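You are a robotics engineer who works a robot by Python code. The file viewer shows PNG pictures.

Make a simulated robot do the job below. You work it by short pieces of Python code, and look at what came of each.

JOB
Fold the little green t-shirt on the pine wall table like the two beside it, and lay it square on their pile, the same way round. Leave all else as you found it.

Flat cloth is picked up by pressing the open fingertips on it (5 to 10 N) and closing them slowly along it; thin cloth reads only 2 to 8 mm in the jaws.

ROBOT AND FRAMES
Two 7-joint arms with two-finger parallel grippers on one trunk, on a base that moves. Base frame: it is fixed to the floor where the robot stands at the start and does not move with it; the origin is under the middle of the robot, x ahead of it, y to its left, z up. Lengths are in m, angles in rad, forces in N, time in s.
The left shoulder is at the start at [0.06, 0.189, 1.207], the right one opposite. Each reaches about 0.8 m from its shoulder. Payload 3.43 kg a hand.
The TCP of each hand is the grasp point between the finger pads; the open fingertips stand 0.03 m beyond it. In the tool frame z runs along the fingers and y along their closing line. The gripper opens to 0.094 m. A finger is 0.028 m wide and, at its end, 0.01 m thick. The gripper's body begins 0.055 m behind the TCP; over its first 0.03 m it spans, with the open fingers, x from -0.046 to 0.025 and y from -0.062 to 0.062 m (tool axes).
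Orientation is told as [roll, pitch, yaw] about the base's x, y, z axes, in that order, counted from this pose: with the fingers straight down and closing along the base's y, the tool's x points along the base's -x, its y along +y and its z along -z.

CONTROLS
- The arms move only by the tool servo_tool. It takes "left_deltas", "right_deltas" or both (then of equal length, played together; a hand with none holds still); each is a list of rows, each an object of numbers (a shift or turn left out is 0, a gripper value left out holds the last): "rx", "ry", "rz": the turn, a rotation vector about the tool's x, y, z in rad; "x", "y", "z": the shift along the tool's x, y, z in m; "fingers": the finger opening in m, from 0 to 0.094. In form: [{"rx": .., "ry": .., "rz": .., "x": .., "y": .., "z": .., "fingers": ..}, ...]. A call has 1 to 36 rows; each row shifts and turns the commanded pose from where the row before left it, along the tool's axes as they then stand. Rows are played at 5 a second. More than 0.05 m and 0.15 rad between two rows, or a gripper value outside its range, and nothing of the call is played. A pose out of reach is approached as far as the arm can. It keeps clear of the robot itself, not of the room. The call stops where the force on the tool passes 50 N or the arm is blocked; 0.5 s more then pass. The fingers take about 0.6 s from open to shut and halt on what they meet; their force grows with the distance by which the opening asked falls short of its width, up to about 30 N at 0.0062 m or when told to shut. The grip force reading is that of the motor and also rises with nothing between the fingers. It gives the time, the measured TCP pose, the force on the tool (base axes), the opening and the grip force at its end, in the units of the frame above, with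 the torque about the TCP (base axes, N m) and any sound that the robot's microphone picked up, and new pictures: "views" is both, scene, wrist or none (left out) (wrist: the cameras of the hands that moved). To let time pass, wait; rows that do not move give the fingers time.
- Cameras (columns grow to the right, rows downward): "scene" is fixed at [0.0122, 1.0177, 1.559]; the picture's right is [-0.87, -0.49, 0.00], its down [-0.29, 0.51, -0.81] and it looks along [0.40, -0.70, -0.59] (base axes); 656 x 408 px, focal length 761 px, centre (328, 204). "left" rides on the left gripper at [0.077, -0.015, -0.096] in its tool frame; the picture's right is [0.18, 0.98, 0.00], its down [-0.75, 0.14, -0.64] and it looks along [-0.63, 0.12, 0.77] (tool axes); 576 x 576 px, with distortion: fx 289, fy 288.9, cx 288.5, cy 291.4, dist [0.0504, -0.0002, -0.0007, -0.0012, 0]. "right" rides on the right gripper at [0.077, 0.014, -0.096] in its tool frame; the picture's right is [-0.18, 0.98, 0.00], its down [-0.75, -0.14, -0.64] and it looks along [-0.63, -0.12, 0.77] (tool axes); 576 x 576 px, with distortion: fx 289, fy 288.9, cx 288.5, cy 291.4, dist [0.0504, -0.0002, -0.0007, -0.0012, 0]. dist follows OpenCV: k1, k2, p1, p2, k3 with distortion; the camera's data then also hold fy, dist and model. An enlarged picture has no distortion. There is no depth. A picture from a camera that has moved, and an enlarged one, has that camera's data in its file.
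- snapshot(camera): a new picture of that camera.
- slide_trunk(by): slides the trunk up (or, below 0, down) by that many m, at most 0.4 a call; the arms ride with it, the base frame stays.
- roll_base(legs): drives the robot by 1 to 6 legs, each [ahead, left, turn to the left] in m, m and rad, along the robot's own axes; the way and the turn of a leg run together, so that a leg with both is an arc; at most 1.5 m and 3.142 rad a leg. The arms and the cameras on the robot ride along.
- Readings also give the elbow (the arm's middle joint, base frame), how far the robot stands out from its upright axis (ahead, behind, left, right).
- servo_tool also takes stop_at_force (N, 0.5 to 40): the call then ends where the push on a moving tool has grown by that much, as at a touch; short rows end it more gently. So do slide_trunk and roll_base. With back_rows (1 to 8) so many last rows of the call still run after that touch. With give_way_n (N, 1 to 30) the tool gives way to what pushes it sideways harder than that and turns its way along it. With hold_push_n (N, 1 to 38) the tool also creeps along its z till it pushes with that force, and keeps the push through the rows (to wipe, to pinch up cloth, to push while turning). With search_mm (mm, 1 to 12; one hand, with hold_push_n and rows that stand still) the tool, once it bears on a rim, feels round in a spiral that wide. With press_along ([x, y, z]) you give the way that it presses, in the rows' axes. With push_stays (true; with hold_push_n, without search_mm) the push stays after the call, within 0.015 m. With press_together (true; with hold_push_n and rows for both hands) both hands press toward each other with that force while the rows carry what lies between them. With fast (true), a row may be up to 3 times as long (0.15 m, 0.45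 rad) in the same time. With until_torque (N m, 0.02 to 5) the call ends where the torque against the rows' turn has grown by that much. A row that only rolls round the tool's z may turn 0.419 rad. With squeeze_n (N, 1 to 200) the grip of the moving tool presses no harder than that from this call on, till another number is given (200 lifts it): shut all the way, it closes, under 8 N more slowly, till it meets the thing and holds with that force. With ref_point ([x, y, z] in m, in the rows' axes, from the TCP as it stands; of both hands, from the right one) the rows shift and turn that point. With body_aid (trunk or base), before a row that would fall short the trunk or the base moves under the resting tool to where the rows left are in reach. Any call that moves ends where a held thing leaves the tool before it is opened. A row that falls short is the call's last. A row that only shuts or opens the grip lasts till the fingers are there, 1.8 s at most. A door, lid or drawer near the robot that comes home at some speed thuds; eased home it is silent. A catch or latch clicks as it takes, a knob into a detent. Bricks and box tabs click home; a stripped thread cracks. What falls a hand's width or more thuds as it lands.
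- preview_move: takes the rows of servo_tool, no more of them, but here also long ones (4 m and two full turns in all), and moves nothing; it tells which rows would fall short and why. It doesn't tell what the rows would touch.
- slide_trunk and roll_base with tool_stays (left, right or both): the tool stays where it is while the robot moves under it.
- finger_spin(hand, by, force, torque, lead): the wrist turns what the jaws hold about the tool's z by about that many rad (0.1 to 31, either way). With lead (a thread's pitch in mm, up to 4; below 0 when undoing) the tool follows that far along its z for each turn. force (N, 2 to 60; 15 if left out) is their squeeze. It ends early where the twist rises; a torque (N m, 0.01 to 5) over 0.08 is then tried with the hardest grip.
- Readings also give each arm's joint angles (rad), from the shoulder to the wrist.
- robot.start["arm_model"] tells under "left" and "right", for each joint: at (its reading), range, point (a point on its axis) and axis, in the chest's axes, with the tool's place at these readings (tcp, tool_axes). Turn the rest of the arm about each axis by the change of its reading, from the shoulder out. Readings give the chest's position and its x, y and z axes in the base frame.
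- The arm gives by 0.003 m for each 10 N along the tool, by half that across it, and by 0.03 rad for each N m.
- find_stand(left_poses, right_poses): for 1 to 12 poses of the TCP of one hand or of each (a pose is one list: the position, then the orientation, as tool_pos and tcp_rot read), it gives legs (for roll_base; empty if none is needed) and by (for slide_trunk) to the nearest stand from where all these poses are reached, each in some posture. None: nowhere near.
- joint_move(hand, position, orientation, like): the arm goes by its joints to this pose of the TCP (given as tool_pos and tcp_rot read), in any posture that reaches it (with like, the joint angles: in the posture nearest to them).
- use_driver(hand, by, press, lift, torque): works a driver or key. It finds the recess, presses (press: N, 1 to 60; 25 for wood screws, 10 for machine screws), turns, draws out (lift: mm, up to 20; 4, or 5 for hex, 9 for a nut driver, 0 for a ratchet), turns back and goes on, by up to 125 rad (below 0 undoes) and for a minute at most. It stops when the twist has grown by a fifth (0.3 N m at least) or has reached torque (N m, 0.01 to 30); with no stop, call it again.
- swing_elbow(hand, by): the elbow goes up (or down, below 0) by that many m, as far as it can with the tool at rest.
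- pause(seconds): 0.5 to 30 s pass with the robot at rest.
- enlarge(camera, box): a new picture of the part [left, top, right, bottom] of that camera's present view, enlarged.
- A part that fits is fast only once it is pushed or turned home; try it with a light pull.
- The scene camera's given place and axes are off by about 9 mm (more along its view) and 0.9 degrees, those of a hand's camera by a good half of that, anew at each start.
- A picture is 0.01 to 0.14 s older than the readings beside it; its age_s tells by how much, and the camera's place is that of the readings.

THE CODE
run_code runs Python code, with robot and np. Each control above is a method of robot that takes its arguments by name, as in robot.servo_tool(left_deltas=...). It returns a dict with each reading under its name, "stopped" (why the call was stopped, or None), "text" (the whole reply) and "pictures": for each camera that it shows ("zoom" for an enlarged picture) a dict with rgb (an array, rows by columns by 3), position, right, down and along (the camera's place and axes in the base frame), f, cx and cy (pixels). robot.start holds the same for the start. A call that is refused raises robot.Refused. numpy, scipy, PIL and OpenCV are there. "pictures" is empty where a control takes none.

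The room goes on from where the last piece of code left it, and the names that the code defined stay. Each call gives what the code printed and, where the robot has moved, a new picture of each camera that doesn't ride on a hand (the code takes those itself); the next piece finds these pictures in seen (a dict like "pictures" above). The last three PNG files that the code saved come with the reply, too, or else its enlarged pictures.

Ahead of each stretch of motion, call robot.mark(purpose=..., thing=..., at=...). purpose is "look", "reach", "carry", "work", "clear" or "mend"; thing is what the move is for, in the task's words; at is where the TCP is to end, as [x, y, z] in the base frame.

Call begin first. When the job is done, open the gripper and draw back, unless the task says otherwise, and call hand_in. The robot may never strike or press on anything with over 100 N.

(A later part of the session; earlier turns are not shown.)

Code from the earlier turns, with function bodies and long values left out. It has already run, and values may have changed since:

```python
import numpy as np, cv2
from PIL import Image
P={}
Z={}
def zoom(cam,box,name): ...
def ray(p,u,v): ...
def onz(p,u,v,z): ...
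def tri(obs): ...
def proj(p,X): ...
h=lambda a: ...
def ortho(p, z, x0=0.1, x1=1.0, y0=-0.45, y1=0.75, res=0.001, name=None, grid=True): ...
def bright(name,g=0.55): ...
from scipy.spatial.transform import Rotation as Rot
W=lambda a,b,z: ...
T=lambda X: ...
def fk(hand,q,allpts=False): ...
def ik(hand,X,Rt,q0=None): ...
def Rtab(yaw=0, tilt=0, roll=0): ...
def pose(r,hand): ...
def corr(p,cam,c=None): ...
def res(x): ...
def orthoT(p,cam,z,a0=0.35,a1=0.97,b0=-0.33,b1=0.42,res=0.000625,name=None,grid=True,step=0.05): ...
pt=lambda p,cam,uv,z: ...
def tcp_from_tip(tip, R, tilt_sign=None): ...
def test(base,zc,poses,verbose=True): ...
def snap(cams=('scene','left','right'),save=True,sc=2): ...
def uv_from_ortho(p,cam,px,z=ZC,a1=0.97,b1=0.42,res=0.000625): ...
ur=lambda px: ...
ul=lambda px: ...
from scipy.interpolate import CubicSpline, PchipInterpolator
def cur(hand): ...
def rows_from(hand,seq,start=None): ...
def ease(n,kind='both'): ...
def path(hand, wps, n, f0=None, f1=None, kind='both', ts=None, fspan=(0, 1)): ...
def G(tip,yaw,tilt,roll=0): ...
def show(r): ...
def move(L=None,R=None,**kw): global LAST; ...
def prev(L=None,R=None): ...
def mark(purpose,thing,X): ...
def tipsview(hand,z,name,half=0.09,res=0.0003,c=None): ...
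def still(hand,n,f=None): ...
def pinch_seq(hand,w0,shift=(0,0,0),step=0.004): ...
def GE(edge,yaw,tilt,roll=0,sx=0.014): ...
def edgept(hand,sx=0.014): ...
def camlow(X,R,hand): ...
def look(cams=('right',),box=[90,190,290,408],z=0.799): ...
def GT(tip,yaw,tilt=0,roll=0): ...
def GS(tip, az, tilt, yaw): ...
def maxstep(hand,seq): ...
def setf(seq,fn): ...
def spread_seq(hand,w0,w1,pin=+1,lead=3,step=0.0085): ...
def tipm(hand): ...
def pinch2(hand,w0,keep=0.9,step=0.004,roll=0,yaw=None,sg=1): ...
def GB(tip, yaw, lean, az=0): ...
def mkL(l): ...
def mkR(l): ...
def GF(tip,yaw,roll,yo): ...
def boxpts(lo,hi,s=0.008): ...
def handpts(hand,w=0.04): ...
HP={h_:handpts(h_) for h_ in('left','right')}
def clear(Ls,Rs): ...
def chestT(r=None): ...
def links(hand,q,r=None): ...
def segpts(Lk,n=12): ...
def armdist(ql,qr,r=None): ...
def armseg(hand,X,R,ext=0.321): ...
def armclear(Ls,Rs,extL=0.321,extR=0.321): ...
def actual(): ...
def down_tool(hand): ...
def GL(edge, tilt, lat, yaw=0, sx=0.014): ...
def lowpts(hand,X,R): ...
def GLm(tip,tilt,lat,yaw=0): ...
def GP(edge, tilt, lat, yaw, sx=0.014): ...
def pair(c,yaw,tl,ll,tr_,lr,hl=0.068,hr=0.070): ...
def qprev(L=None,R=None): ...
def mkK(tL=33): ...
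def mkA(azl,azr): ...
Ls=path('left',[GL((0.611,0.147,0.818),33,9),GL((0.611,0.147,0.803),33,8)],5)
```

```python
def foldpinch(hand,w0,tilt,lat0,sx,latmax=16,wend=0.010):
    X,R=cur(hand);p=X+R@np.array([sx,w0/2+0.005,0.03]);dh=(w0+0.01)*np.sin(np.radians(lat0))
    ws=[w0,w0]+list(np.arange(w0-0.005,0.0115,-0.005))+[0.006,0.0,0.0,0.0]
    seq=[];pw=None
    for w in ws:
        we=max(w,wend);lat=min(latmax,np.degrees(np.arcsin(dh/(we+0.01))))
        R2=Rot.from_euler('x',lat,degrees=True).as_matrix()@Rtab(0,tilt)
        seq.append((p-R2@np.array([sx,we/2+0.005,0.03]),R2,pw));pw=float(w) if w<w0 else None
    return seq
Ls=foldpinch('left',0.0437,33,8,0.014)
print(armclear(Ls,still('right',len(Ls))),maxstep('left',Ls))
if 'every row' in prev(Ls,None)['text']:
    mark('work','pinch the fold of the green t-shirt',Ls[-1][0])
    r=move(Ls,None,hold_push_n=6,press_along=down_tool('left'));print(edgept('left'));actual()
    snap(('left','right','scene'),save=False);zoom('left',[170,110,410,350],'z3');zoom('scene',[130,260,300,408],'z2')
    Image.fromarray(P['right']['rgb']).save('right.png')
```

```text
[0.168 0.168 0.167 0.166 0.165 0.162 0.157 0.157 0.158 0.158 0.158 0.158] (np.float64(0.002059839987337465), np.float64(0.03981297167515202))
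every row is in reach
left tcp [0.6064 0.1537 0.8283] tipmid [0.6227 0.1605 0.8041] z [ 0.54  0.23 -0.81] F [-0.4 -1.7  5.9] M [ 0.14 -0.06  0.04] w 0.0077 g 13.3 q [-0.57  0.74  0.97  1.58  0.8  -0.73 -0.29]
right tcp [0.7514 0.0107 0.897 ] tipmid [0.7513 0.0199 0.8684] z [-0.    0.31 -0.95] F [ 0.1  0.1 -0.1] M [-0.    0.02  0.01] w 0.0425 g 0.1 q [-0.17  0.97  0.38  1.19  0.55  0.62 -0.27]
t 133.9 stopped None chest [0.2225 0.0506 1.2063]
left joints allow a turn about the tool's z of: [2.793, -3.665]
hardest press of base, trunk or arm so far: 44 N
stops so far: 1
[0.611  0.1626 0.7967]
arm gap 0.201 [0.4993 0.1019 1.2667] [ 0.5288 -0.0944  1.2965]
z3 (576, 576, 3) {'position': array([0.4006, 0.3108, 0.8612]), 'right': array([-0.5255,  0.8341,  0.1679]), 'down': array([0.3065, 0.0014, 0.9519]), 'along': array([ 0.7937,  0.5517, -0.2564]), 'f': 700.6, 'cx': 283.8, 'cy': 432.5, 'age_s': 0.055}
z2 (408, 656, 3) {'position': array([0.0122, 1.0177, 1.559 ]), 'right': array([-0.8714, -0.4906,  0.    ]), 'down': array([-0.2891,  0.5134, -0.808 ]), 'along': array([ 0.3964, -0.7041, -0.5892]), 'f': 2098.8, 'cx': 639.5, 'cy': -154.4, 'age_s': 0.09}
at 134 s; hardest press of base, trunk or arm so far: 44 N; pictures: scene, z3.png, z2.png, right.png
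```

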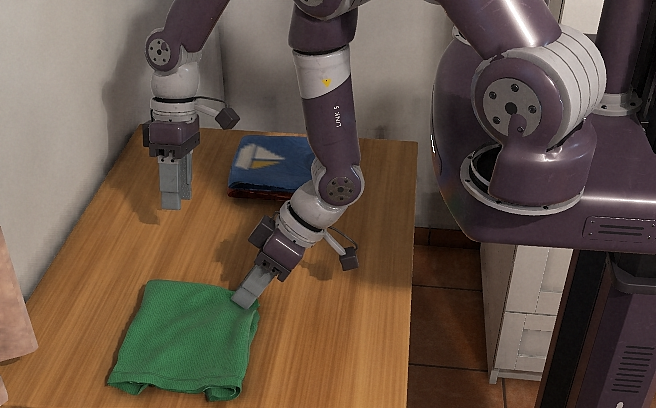

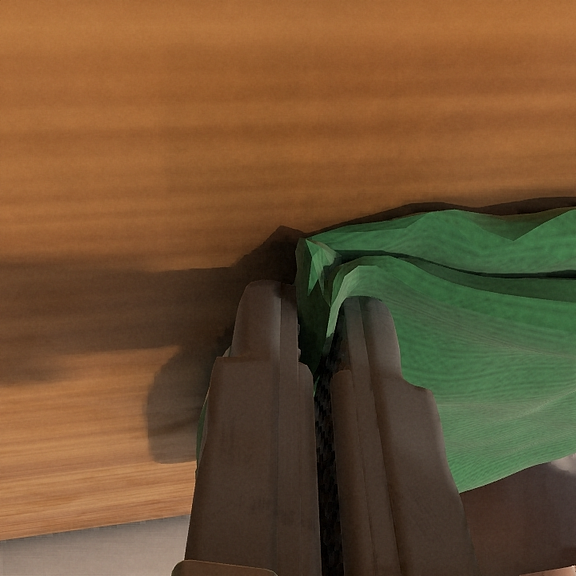

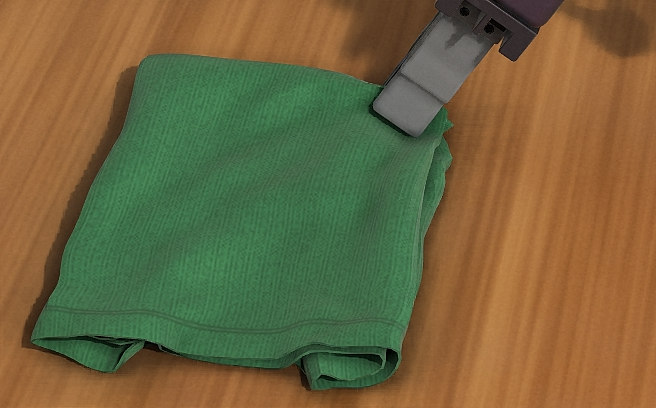

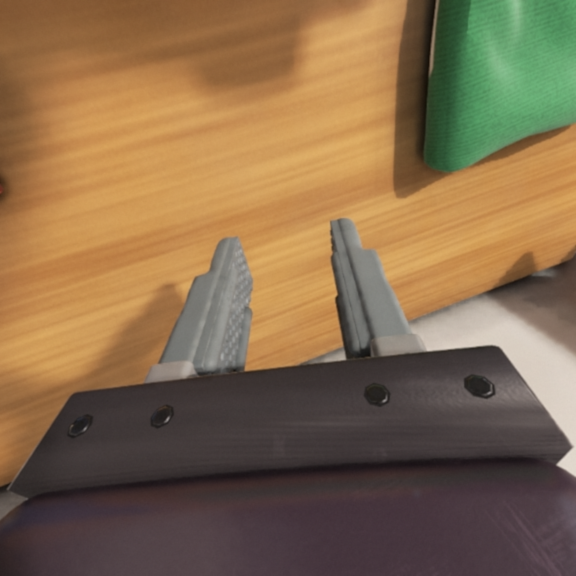

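```python
N=13
Ls=path('left',[GL((0.611,0.163,0.808),33,-20)],7);Ls=Ls+[Ls[-1]]*(N-7)
Rs=still('right',3)+path('right',[GLm((0.753,0.115,0.856),0,13),GLm((0.753,0.144,0.828),0,9)],N-3)
print(maxstep('left',Ls),clear(Ls,Rs),armclear(Ls,Rs))
R2=[(*GLm((0.753,0.144,0.80),0,8),None),(*GLm((0.753,0.16,0.80),0,16),None)]
print(clear(Ls[-2:],R2),armclear(Ls[-2:],R2))
if 'every row' in prev(Ls+Ls[-2:],Rs+R2)['text'] and clear(Ls,Rs).min()>0.012 and armclear(Ls,Rs).min()>0.14:
    mark('reach','far corner of the fold of the green t-shirt',Rs[-1][0])
    r=move(Ls,Rs);actual()
    snap(save=False);Image.fromarray(tipsview('right',0.806,None)).save('tips.png');zoom('scene',[110,250,300,408],'z2')
```

```text
(np.float64(0.004341499407101954), np.float64(0.11725509390991502)) [0.074 0.083 0.097 0.103 0.101 0.093 0.081 0.066 0.053 0.038 0.027 0.023
 0.021] [0.167 0.184 0.207 0.229 0.246 0.255 0.253 0.237 0.221 0.207 0.195 0.186
 0.18 ]
[0.022 0.023] [0.177 0.19 ]
every row is in reach
left tcp [0.6066 0.1762 0.8371] tipmid [0.623  0.1677 0.8135] z [ 0.55 -0.28 -0.79] F [0.2 0.4 0.6] M [ 0.04  0.02 -0.01] w 0.0068 g 10.3 q [-0.04  0.61  1.17  1.58 -0.36 -0.87  0.46]
right tcp [0.7525 0.1399 0.8576] tipmid [0.7525 0.1445 0.828 ] z [ 0.    0.15 -0.99] F [ 0.1 -0.3  0.1] M [0.02 0.02 0.01] w 0.0425 g 0.0 q [-0.47  1.29  0.19  0.9   0.21  0.71  0.33]
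t 137.7 stopped None chest [0.2233 0.0516 1.206 ]
left joints allow a turn about the tool's z of: [3.491, -2.618]
right joints allow a turn about the tool's z of: [2.618, -3.316]
hardest press of base, trunk or arm so far: 44 N
stops so far: 1
arm gap 0.213 [0.5333 0.2315 1.1785] [0.6378 0.047  1.193 ]
z2 (408, 656, 3) {'position': array([0.0122, 1.0177, 1.559 ]), 'right': array([-0.8714, -0.4906,  0.    ]), 'down': array([-0.2891,  0.5134, -0.808 ]), 'along': array([ 0.3964, -0.7041, -0.5892]), 'f': 1966.0, 'cx': 645.6, 'cy': -118.8, 'age_s': 0.075}
at 138 s; hardest press of base, trunk or arm so far: 44 N; pictures: scene, tips.png, z2.png
```

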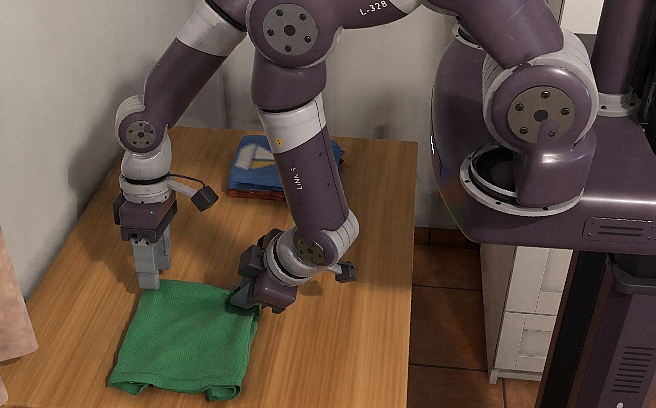

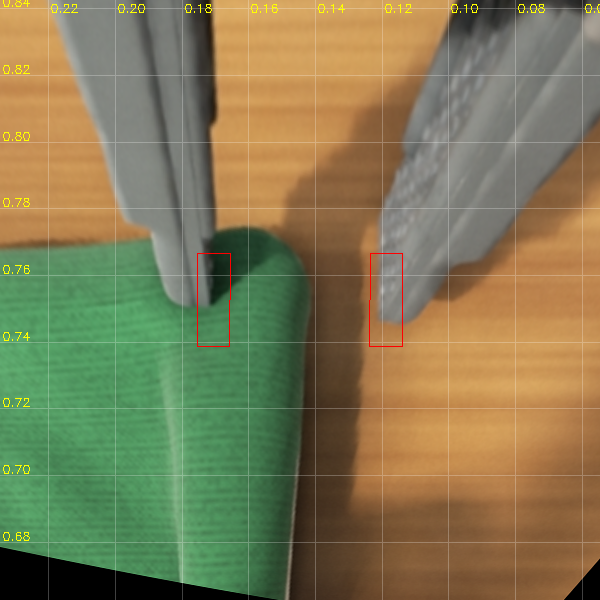

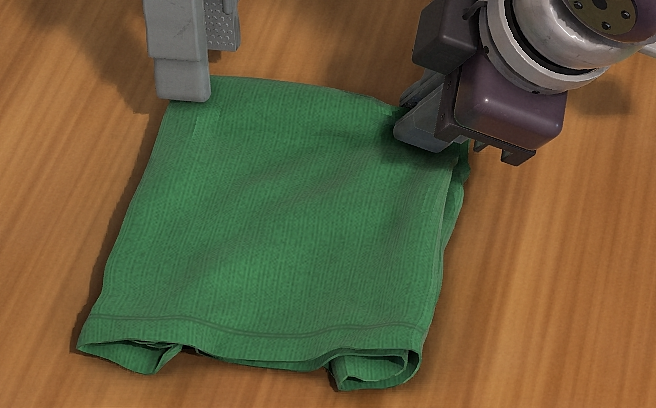

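```python
Rs=path('right',[GLm((0.751,0.146,0.804),0,8)],4)
if 'every row' in prev(None,Rs)['text']:
    mark('reach','far corner of the fold of the green t-shirt',Rs[-1][0])
    r=move(None,Rs)
    r=move(None,still('right',6),hold_push_n=6,press_along=down_tool('right'))
    snap(('right',),save=False);zoom('right',[170,130,410,350],'z3')
```

```text
every row is in reach
left tcp [0.6065 0.1761 0.8371] tipmid [0.623  0.1676 0.8135] z [ 0.55 -0.28 -0.79] F [0.3 0.4 0.5] M [ 0.04  0.01 -0.01] w 0.0068 g 10.4 q [-0.04  0.61  1.17  1.58 -0.36 -0.87  0.46]
right tcp [0.7512 0.1414 0.8349] tipmid [0.7512 0.1458 0.8052] z [-0.    0.14 -0.99] F [0.1 0.1 1.4] M [0.03 0.04 0.02] w 0.0425 g 0.4 q [-0.48  1.37  0.17  0.84  0.2   0.71  0.34]
t 138.9 stopped None chest [0.2233 0.0516 1.206 ]
right joints allow a turn about the tool's z of: [2.618, -3.316]
hardest press of base, trunk or arm so far: 44 N
stops so far: 1
left tcp [0.6064 0.176  0.8371] tipmid [0.6228 0.1675 0.8135] z [ 0.55 -0.28 -0.79] F [0.5 0.3 0.3] M [ 0.03 -0.    0.  ] w 0.0068 g 10.3 q [-0.04  0.61  1.17  1.58 -0.36 -0.87  0.46]
right tcp [0.7515 0.1413 0.8317] tipmid [0.7515 0.1457 0.802 ] z [-0.    0.15 -0.99] F [-0.3 -0.4  5. ] M [0.14 0.09 0.04] w 0.0425 g 0.1 q [-0.48  1.38  0.17  0.83  0.2   0.71  0.34]
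t 140.6 stopped None chest [0.2228 0.0514 1.206 ]
right joints allow a turn about the tool's z of: [2.618, -3.316]
hardest press of base, trunk or arm so far: 44 N
stops so far: 1
z3 (576, 576, 3) {'position': array([0.5655, 0.3936, 0.9283]), 'right': array([-0.2126,  0.9665,  0.144 ]), 'down': array([0.7853, 0.0813, 0.6138]), 'along': array([ 0.5815,  0.2436, -0.7762]), 'f': 700.6, 'cx': 283.8, 'cy': 409.5, 'age_s': 0.049}
at 141 s; hardest press of base, trunk or arm so far: 44 N; pictures: scene, z3.png
```

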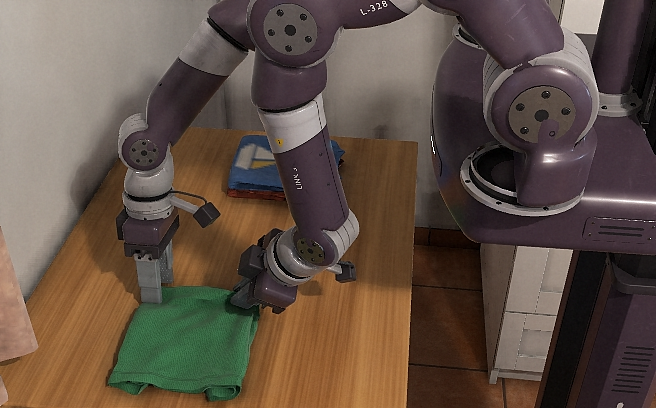

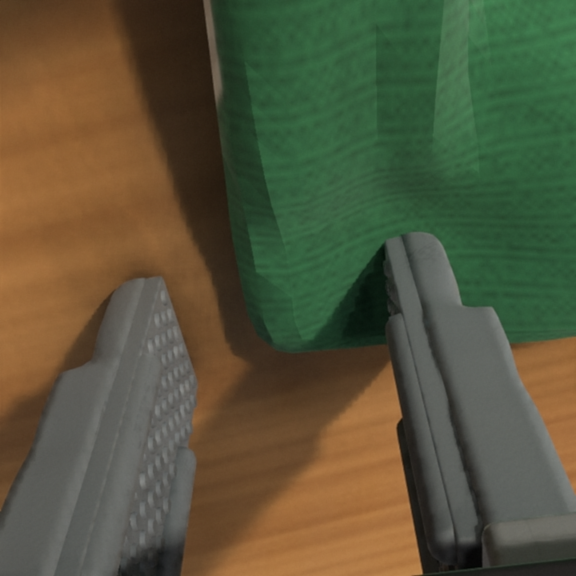

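```python
Rs=foldpinch('right',0.0425,0,9.5,0.0,latmax=18)
print(clear(still('left',len(Rs)),Rs).min(),armclear(still('left',len(Rs)),Rs).min(),maxstep('right',Rs))
if 'every row' in prev(None,Rs)['text']:
    mark('work','pinch the fold of the green t-shirt',Rs[-1][0])
    r=move(None,Rs,hold_push_n=6,press_along=down_tool('right'));actual()
    snap(save=False);zoom('right',[170,130,410,350],'z3');zoom('scene',[90,250,300,408],'z2');zoom('left',[170,110,410,350],'z1')
```

```text
0.022 0.181 (np.float64(0.0024999999999999797), np.float64(0.04427970004085486))
every row is in reach
left tcp [0.6064 0.1759 0.8372] tipmid [0.6229 0.1674 0.8136] z [ 0.55 -0.28 -0.79] F [0.3 0.3 0.5] M [ 0.04 -0.01  0.  ] w 0.0068 g 10.2 q [-0.04  0.61  1.17  1.58 -0.36 -0.87  0.46]
right tcp [0.7523 0.153  0.8342] tipmid [0.7523 0.1623 0.8057] z [-0.    0.31 -0.95] F [ 0.6 -0.6  6. ] M [0.06 0.08 0.03] w 0.0087 g 15.8 q [-0.44  1.34  0.23  0.84  0.48  0.64  0.08]
t 148.5 stopped None chest [0.2228 0.0513 1.206 ]
right joints allow a turn about the tool's z of: [2.967, -3.142]
hardest press of base, trunk or arm so far: 44 N
stops so far: 1
arm gap 0.224 [0.533  0.2312 1.1787] [0.6273 0.0281 1.1746]
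z3 (576, 576, 3) {'position': array([0.5681, 0.3898, 0.9294]), 'right': array([-0.1962,  0.9334,  0.3006]), 'down': array([ 0.8236, -0.0095,  0.5671]), 'along': array([ 0.5322,  0.3588, -0.7668]), 'f': 700.6, 'cx': 283.8, 'cy': 409.5, 'age_s': 0.025}
z2 (408, 656, 3) {'position': array([0.0122, 1.0177, 1.559 ]), 'right': array([-0.8714, -0.4906,  0.    ]), 'down': array([-0.2891,  0.5134, -0.808 ]), 'along': array([ 0.3964, -0.7041, -0.5892]), 'f': 1966.0, 'cx': 671.4, 'cy': -118.8, 'age_s': 0.1}
z1 (576, 576, 3) {'position': array([0.3825, 0.3537, 0.8779]), 'right': array([-0.4898,  0.7587, -0.4296]), 'down': array([0.0797, 0.5296, 0.8445]), 'along': array([ 0.8682,  0.3793, -0.3199]), 'f': 700.6, 'cx': 283.8, 'cy': 432.5, 'age_s': 0.031}
at 149 s; hardest press of base, trunk or arm so far: 44 N; pictures: scene, z3.png, z2.png, z1.png
```

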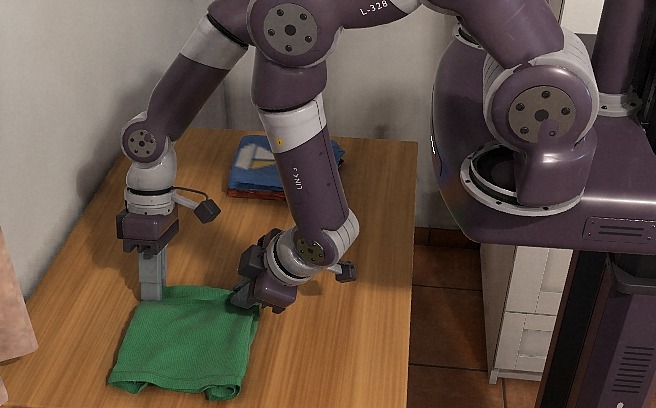

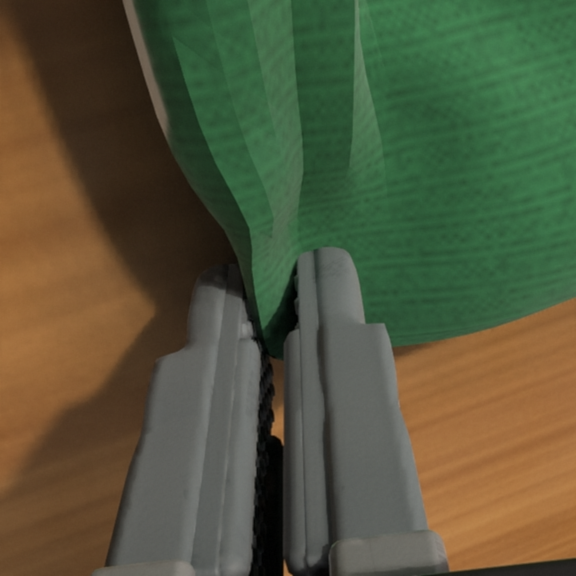

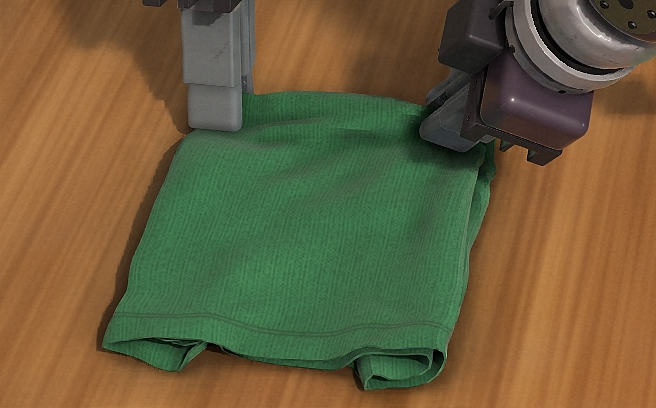

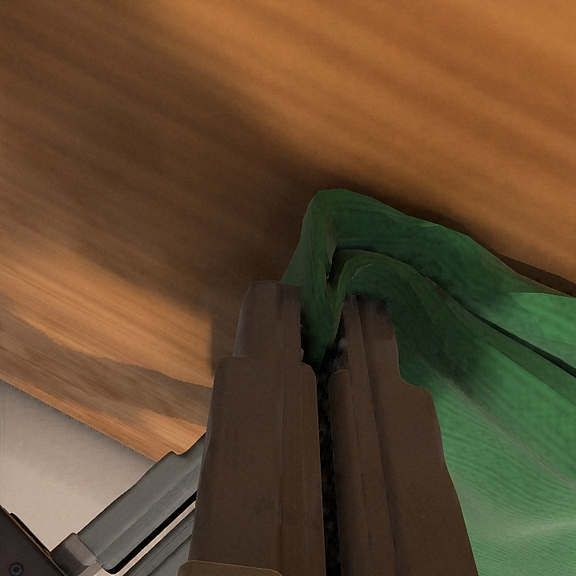

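```python
print(edgept('left'),tipm('right'))
HP['left']=handpts('left',0.01);HP['right']=handpts('right',0.01)
def ppath(keys,n,start,ts=None,kind='both'):
    # keys: rows of (a,b,z,yaw,tiltL,latL,tiltR,latR); start: the same for now
    A=np.array([start]+keys,float)
    if ts is None:
        L=np.linalg.norm(np.diff(A[:,:3],axis=0),axis=1)+0.1*np.radians(np.abs(np.diff(A[:,3])))+1e-4;ts=np.r_[0,np.cumsum(L)]/L.sum()
    V=PchipInterpolator(ts,A)(np.clip(ease(n,kind),0,1))
    Ls=[];Rs=[]
    for v in V:
        l,r_=pair(v[:3],*v[3:],hl=HL,hr=HR);Ls.append((*l,None));Rs.append((*r_,None))
    return Ls,Rs,V
def mina(hand,seq): return np.round([(X+HP[hand]@R.T)[:,0].min() for X,R,_ in seq],3)
HL=HR=0.0705
st=[0.6815,0.163,0.807,0,33,-20,0,18]
k1=[[0.678,0.165,0.90,-2,32,-19,0,16],[0.655,0.12,1.02,-22,30,-18,0,14]]
Ls,Rs,V=ppath(k1,14,st)
k2=[[0.60,-0.02,1.06,-58,30,-10,-3,9],[0.545,-0.185,1.06,-90,30,0,-5,0]]
L2,R2,V2=ppath(k2,18,k1[-1])
print(maxstep('left',Ls),clear(Ls+L2,Rs+R2),armclear(Ls+L2,Rs+R2),mina('left',Ls+L2),mina('right',Rs+R2))
pr=prev(Ls+L2,Rs+R2)
```

```text
[0.6112 0.1648 0.8064] [0.7523 0.1623 0.8057]
(np.float64(0.02060765754821173), np.float64(0.05590536419304412)) [0.022 0.022 0.021 0.019 0.018 0.017 0.017 0.016 0.015 0.015 0.014 0.014
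 0.013 0.013 0.013 0.014 0.014 0.015 0.016 0.017 0.018 0.019 0.02  0.021
 0.021 0.022 0.022 0.023 0.023 0.024 0.024 0.024] [0.192 0.192 0.191 0.191 0.192 0.193 0.196 0.201 0.207 0.213 0.219 0.224
 0.228 0.231 0.232 0.233 0.235 0.237 0.238 0.24  0.241 0.243 0.245 0.247
 0.249 0.251 0.252 0.249 0.246 0.242 0.239 0.236] [0.433 0.433 0.433 0.433 0.432 0.431 0.43  0.428 0.427 0.426 0.426 0.426
 0.427 0.428 0.428 0.428 0.429 0.431 0.434 0.438 0.443 0.449 0.456 0.463
 0.471 0.478 0.484 0.484 0.483 0.483 0.483 0.483] [0.637 0.637 0.636 0.635 0.633 0.631 0.627 0.623 0.618 0.612 0.607 0.602
 0.598 0.595 0.592 0.588 0.583 0.577 0.571 0.565 0.56  0.555 0.544 0.535
 0.527 0.52  0.512 0.503 0.496 0.49  0.486 0.483]
every row is in reach
at 149 s; hardest press of base, trunk or arm so far: 44 N; pictures: scene
```

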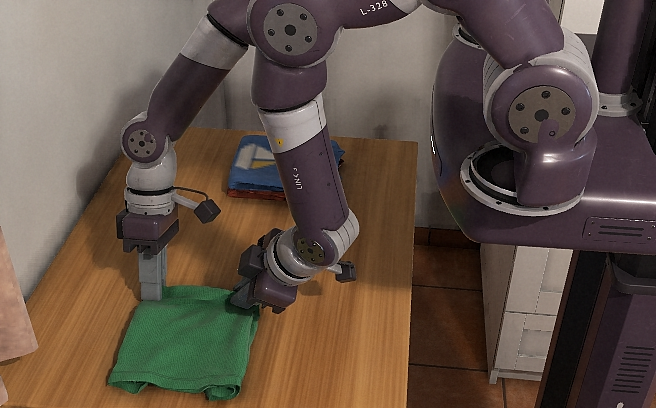

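```python
k1=[[0.679,0.165,0.90,-2,33,-20,0,17],[0.66,0.12,1.02,-22,32,-19,0,15]]
Ls,Rs,V=ppath(k1,15,st)
print(clear(Ls,Rs).min())
if 'every row' in prev(Ls,Rs)['text']:
    mark('carry','folded green t-shirt',Rs[-1][0])
    r=move(Ls,Rs);actual()
    snap()
```

```text
0.017
every row is in reach
left tcp [0.5957 0.1585 1.051 ] tipmid [0.6073 0.1449 1.0269] z [ 0.39 -0.46 -0.8 ] F [-0.2  0.4 -0.4] M [-0.03 -0.03  0.02] w 0.0068 g 10.1 q [ 0.03  0.1   0.54  2.26 -1.24 -0.52  0.97]
right tcp [0.7217 0.0878 1.0461] tipmid [0.7245 0.0949 1.0171] z [ 0.09  0.24 -0.97] F [ 0.2 -0.1 -0.3] M [0.01 0.04 0.06] w 0.0074 g 11.7 q [-0.38  0.6   0.3   1.44  0.31  0.64  0.55]
t 152.1 stopped None chest [0.2228 0.0514 1.206 ]
left joints allow a turn about the tool's z of: [4.363, -2.094]
right joints allow a turn about the tool's z of: [2.443, -3.491]
hardest press of base, trunk or arm so far: 44 N
stops so far: 1
arm gap 0.234 [0.5429 0.218  1.1603] [0.7083 0.0537 1.177 ]
at 153 s; hardest press of base, trunk or arm so far: 44 N; pictures: scene, scene.png, left.png, right.png
```

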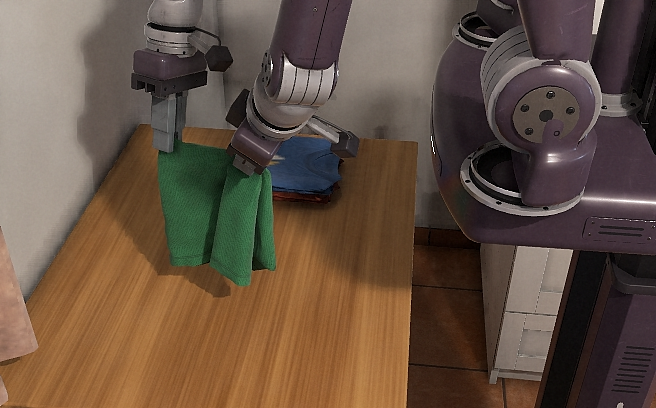

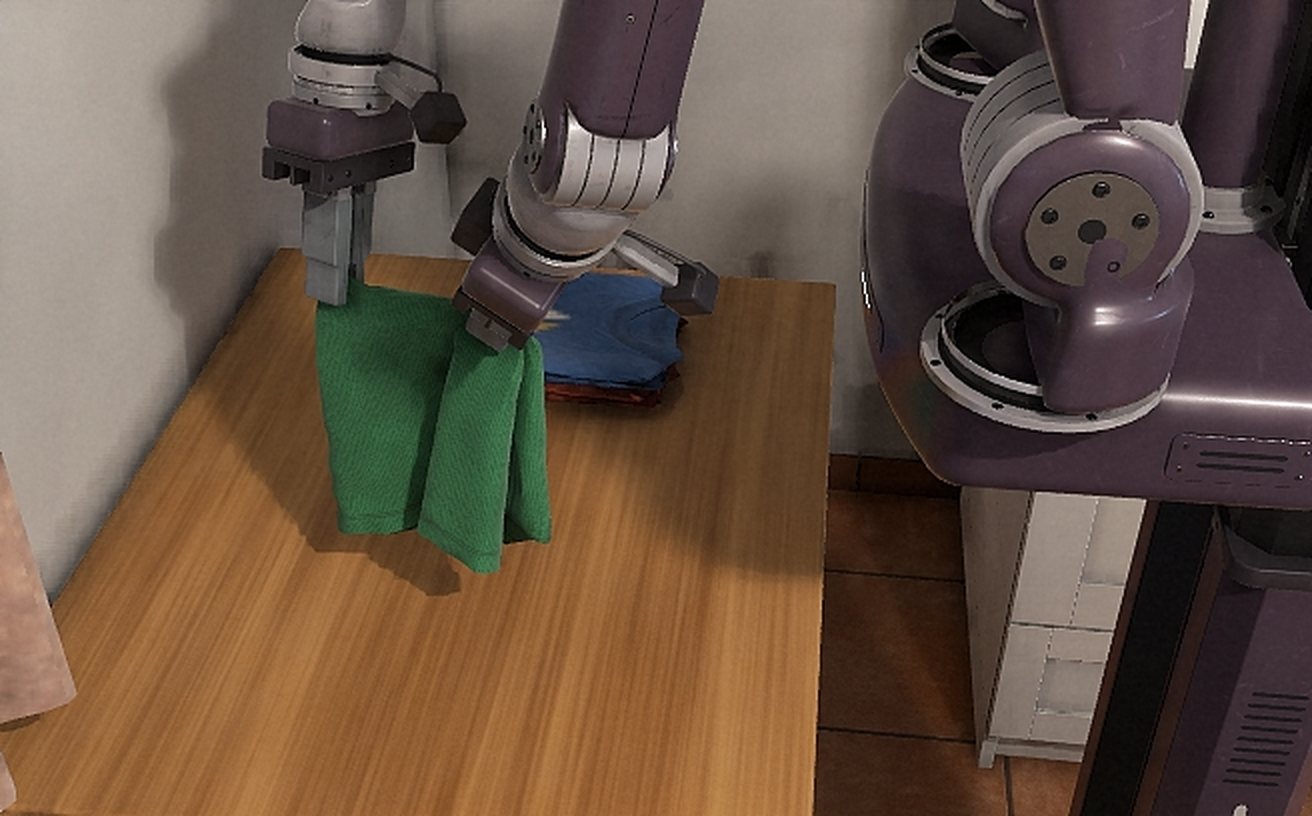

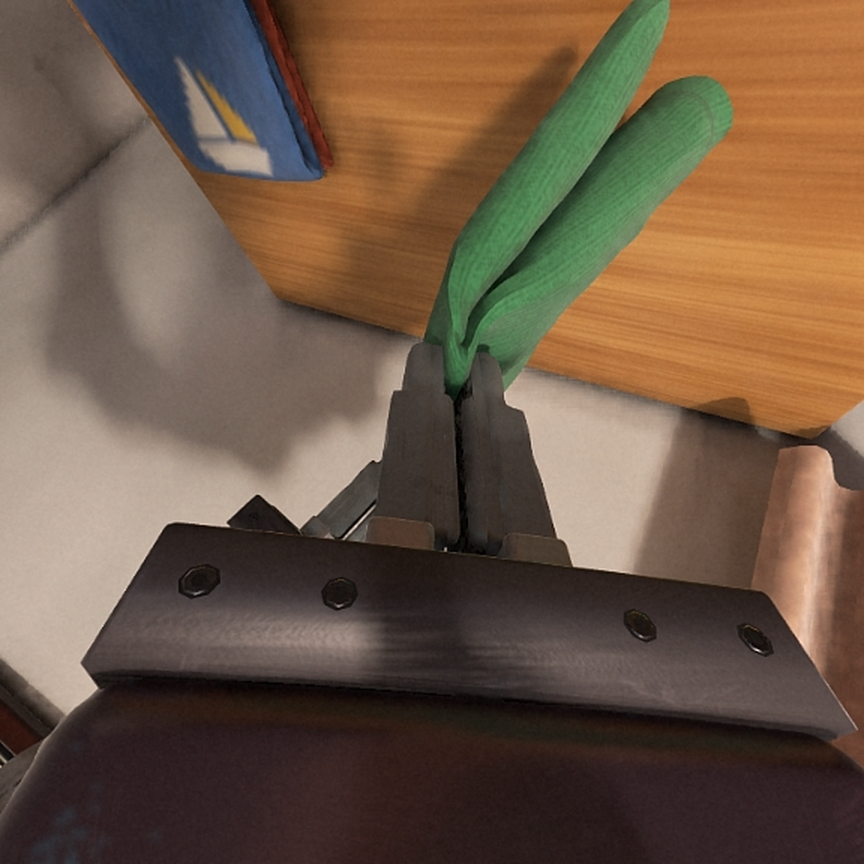

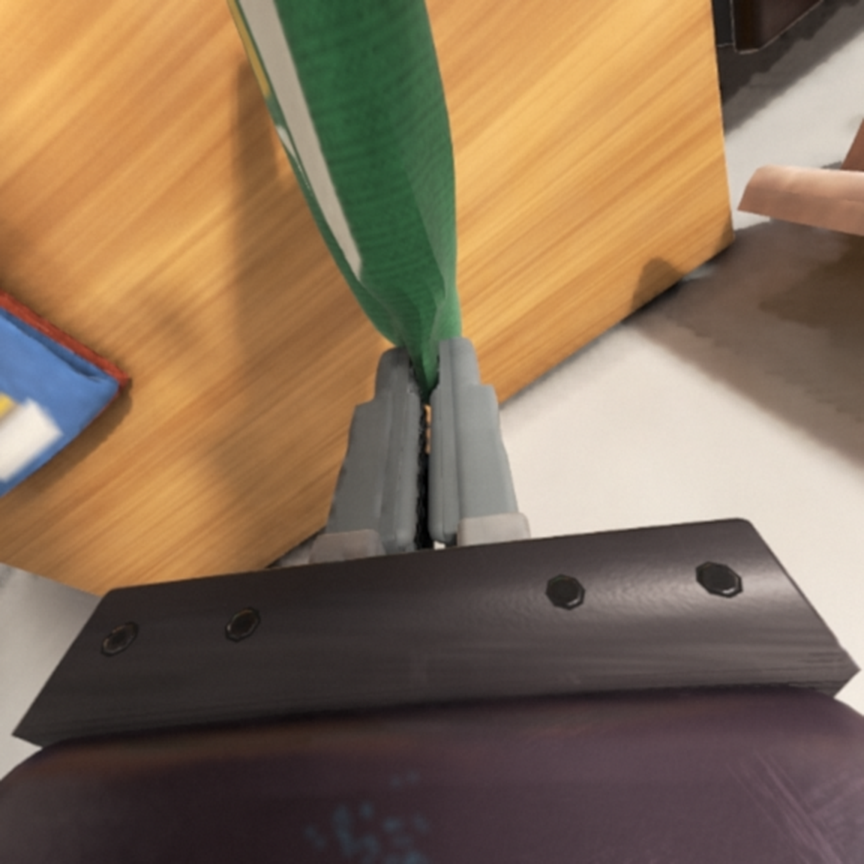

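```python
HL=HR=0.0715
k2=[[0.605,-0.02,1.06,-58,32,-8,-3,7],[0.54,-0.187,1.055,-90,30,0,-5,0]]
L2,R2,V2=ppath(k2,19,k1[-1])
k3=[[0.54,-0.187,1.02,-90,30,0,-5,0],[0.62,-0.187,0.95,-90,30,-3,-5,-3],[0.685,-0.187,0.85,-90,30,-6,-5,-6]]
L3,R3,V3=ppath(k3,12,k2[-1])
print(maxstep('left',L2),clear(L2+L3,R2+R3),armclear(L2+L3,R2+R3))
if 'every row' in prev(L2+L3,R2+R3)['text']:
    mark('carry','folded green t-shirt',R3[-1][0])
    r=move(L2,R2);actual()
    snap()
```

```text
(np.float64(0.020028858880273212), np.float64(0.0875569140236135)) [0.02  0.021 0.021 0.022 0.023 0.024 0.025 0.026 0.026 0.027 0.027 0.028
 0.028 0.027 0.027 0.027 0.027 0.026 0.026 0.026 0.026 0.026 0.026 0.026
 0.026 0.026 0.026 0.026 0.026 0.026 0.026] [0.242 0.242 0.241 0.241 0.24  0.24  0.24  0.241 0.243 0.245 0.247 0.249
 0.25  0.251 0.249 0.245 0.241 0.238 0.236 0.236 0.236 0.237 0.24  0.244
 0.248 0.25  0.252 0.253 0.254 0.254 0.255]
every row is in reach
left tcp [ 0.5382 -0.1138  1.0873] tipmid [ 0.5382 -0.1287  1.0613] z [-0.   -0.5  -0.87] F [-0.2  0.1 -0.1] M [-0.03 -0.02  0.05] w 0.0065 g 9.1 q [-0.78  0.44  0.09  2.   -2.09 -0.42  1.4 ]
right tcp [ 0.539  -0.2624  1.085 ] tipmid [ 0.5392 -0.2598  1.0551] z [ 0.01  0.08 -1.  ] F [ 0.   0.1 -0.4] M [0.01 0.01 0.04] w 0.0071 g 11.3 q [0.52 0.04 0.41 2.08 0.13 0.65 0.96]
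t 158.2 stopped None chest [0.2217 0.0495 1.2062]
left joints allow a turn about the tool's z of: [4.712, -1.571]
right joints allow a turn about the tool's z of: [1.92, -3.84]
hardest press of base, trunk or arm so far: 44 N
stops so far: 1
arm gap 0.227 [ 0.5366 -0.0487  1.2051] [ 0.5368 -0.2756  1.2198]
at 158 s; hardest press of base, trunk or arm so far: 44 N; pictures: scene, scene.png, left.png, right.png
```

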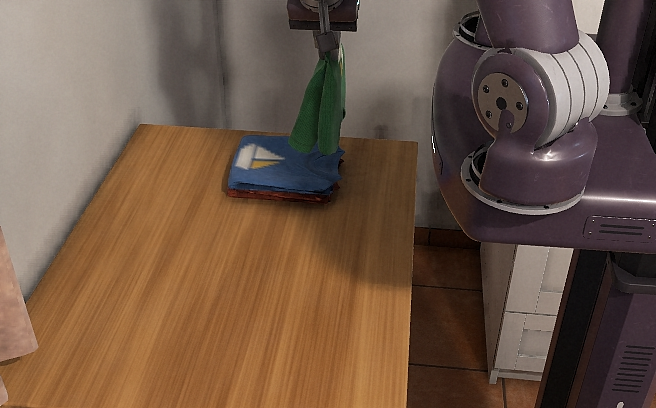

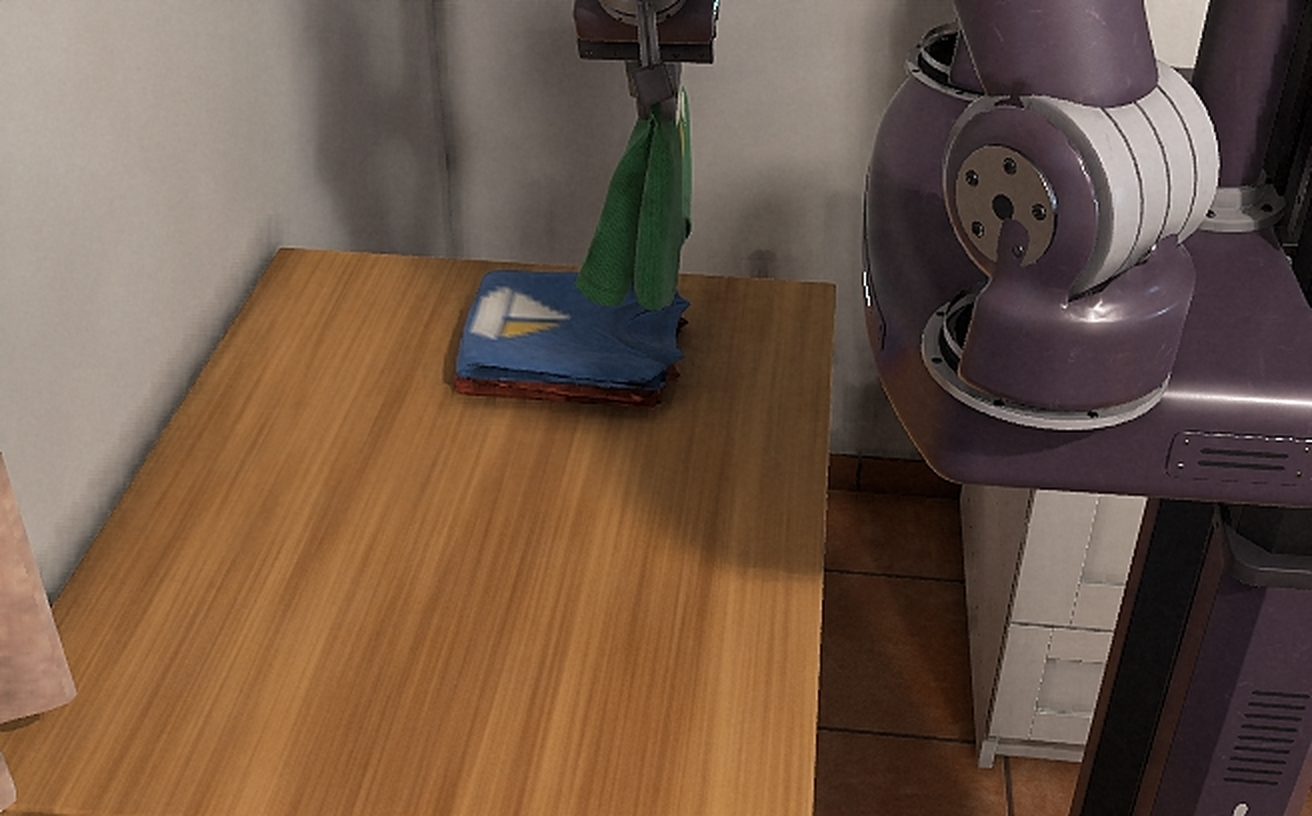

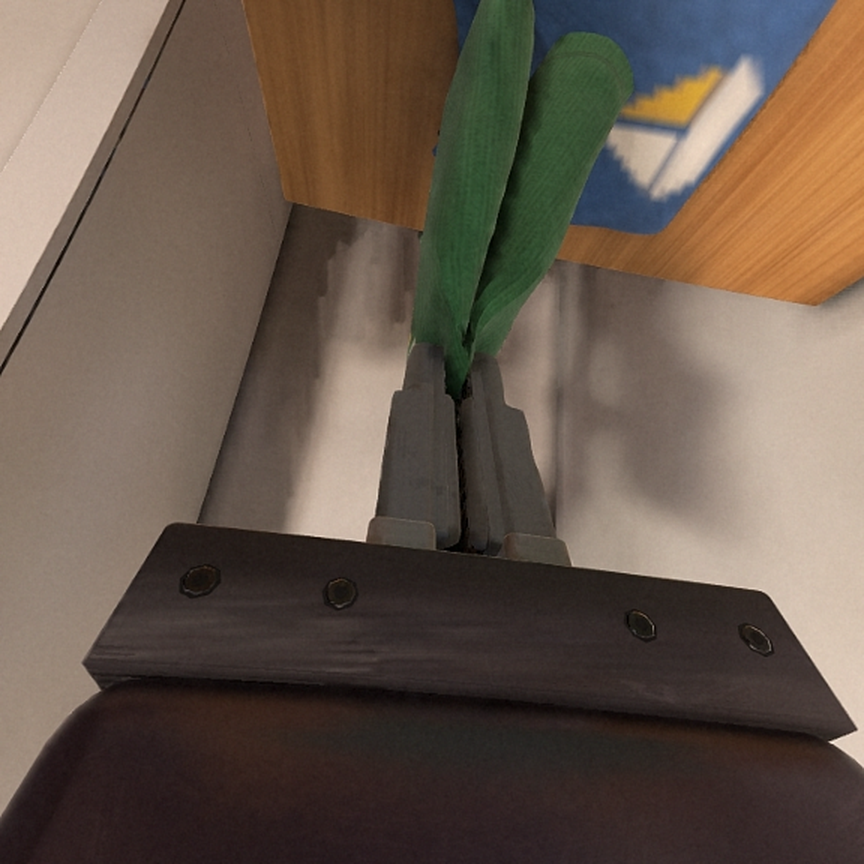

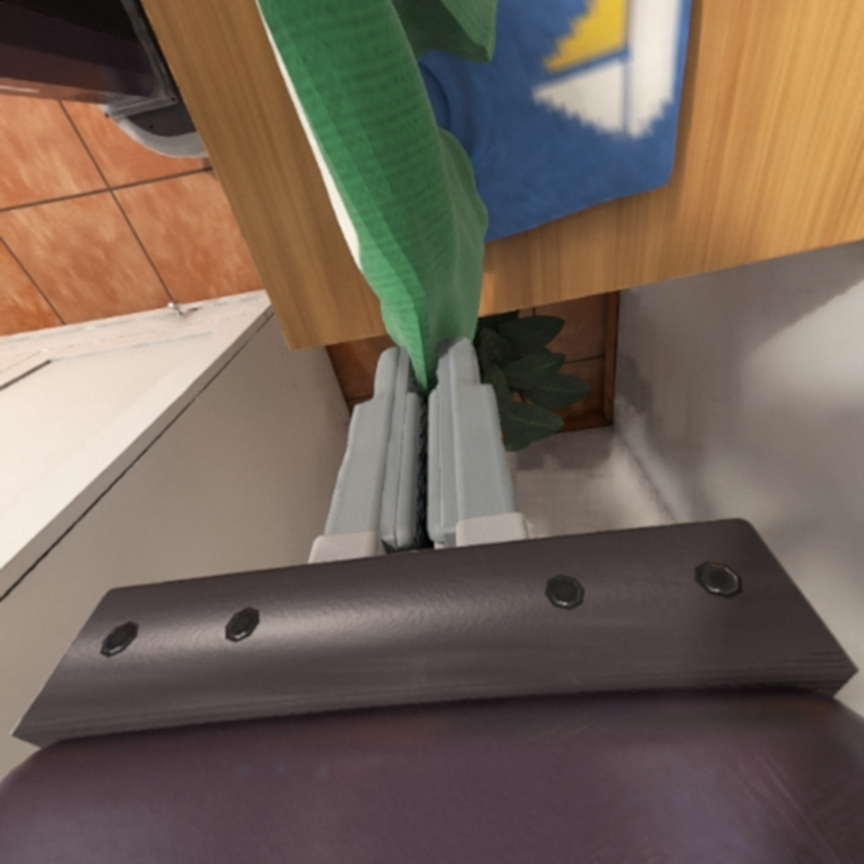

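```python
zoom('scene',[240,40,400,215],'z2');zoom('left',[270,0,570,220],'z1');zoom('right',[230,0,490,200],'z3')
```

```text
z2 (408, 656, 3) {'position': array([0.0122, 1.0177, 1.559 ]), 'right': array([-0.8714, -0.4906,  0.    ]), 'down': array([-0.2891,  0.5134, -0.808 ]), 'along': array([ 0.3964, -0.7041, -0.5892]), 'f': 1775.0, 'cx': 346.7, 'cy': 382.4, 'age_s': 0.067}
z1 (576, 576, 3) {'position': array([0.4826, 0.2051, 1.1323]), 'right': array([ 0.8441,  0.5285, -0.0909]), 'down': array([ 0.2581, -0.2516,  0.9328]), 'along': array([ 0.47  , -0.8109, -0.3488]), 'f': 577.5, 'cx': 36.7, 'cy': 559.4, 'age_s': 0.032}
z3 (576, 576, 3) {'position': array([0.5845, 0.037 , 1.1868]), 'right': array([ 0.9767,  0.2143, -0.0117]), 'down': array([ 0.182 , -0.7977,  0.5749]), 'along': array([ 0.1138, -0.5637, -0.8181]), 'f': 654.1, 'cx': 131.3, 'cy': 633.7, 'age_s': 0.026}
at 158 s; hardest press of base, trunk or arm so far: 44 N; pictures: z2.png, z1.png, z3.png
```

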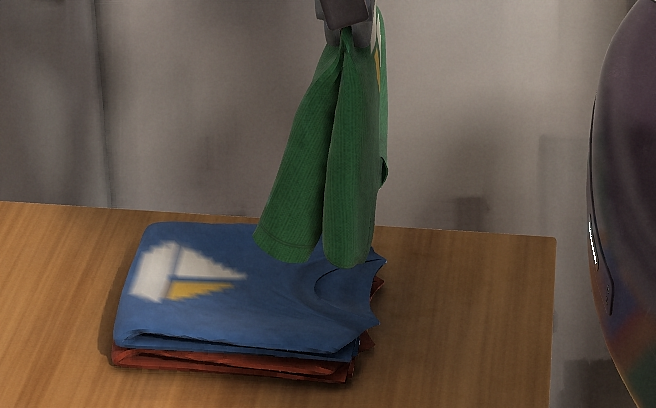

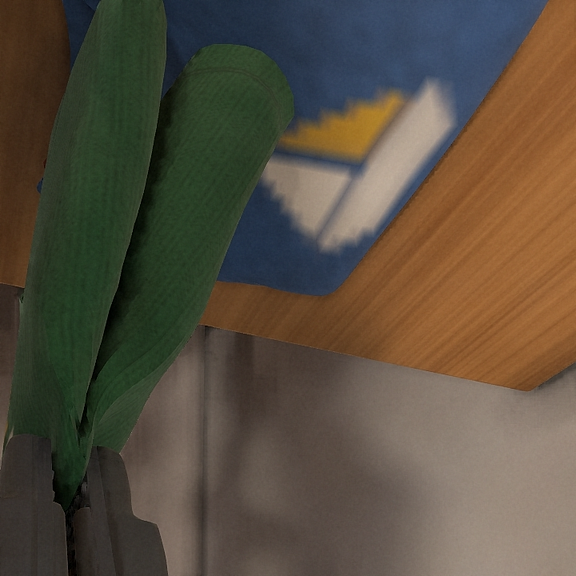

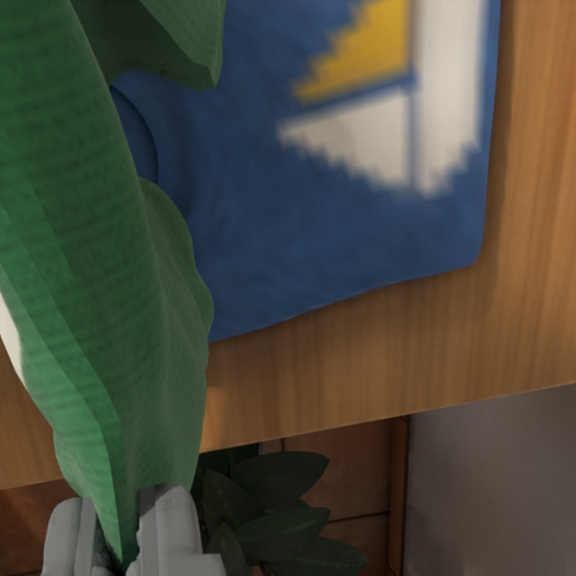

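```python
import inspect
snap()
zoom('scene',[200,60,400,230],'z2')
Image.fromarray(np.hstack([P['left']['rgb'],P['right']['rgb']])).resize((1728,864),Image.LANCZOS).save('lr.png')
print(tipm('left'),tipm('right'))
Image.open('scene.png').save('scene.png')
```

```text
z2 (408, 656, 3) {'position': array([0.0122, 1.0177, 1.559 ]), 'right': array([-0.8714, -0.4906,  0.    ]), 'down': array([-0.2891,  0.5134, -0.808 ]), 'along': array([ 0.3964, -0.7041, -0.5892]), 'f': 1827.2, 'cx': 395.2, 'cy': 345.6, 'age_s': 0.067}
[ 0.5382 -0.1287  1.0613] [ 0.5392 -0.2598  1.0551]
at 158 s; hardest press of base, trunk or arm so far: 44 N; pictures: z2.png, lr.png, scene.png
```

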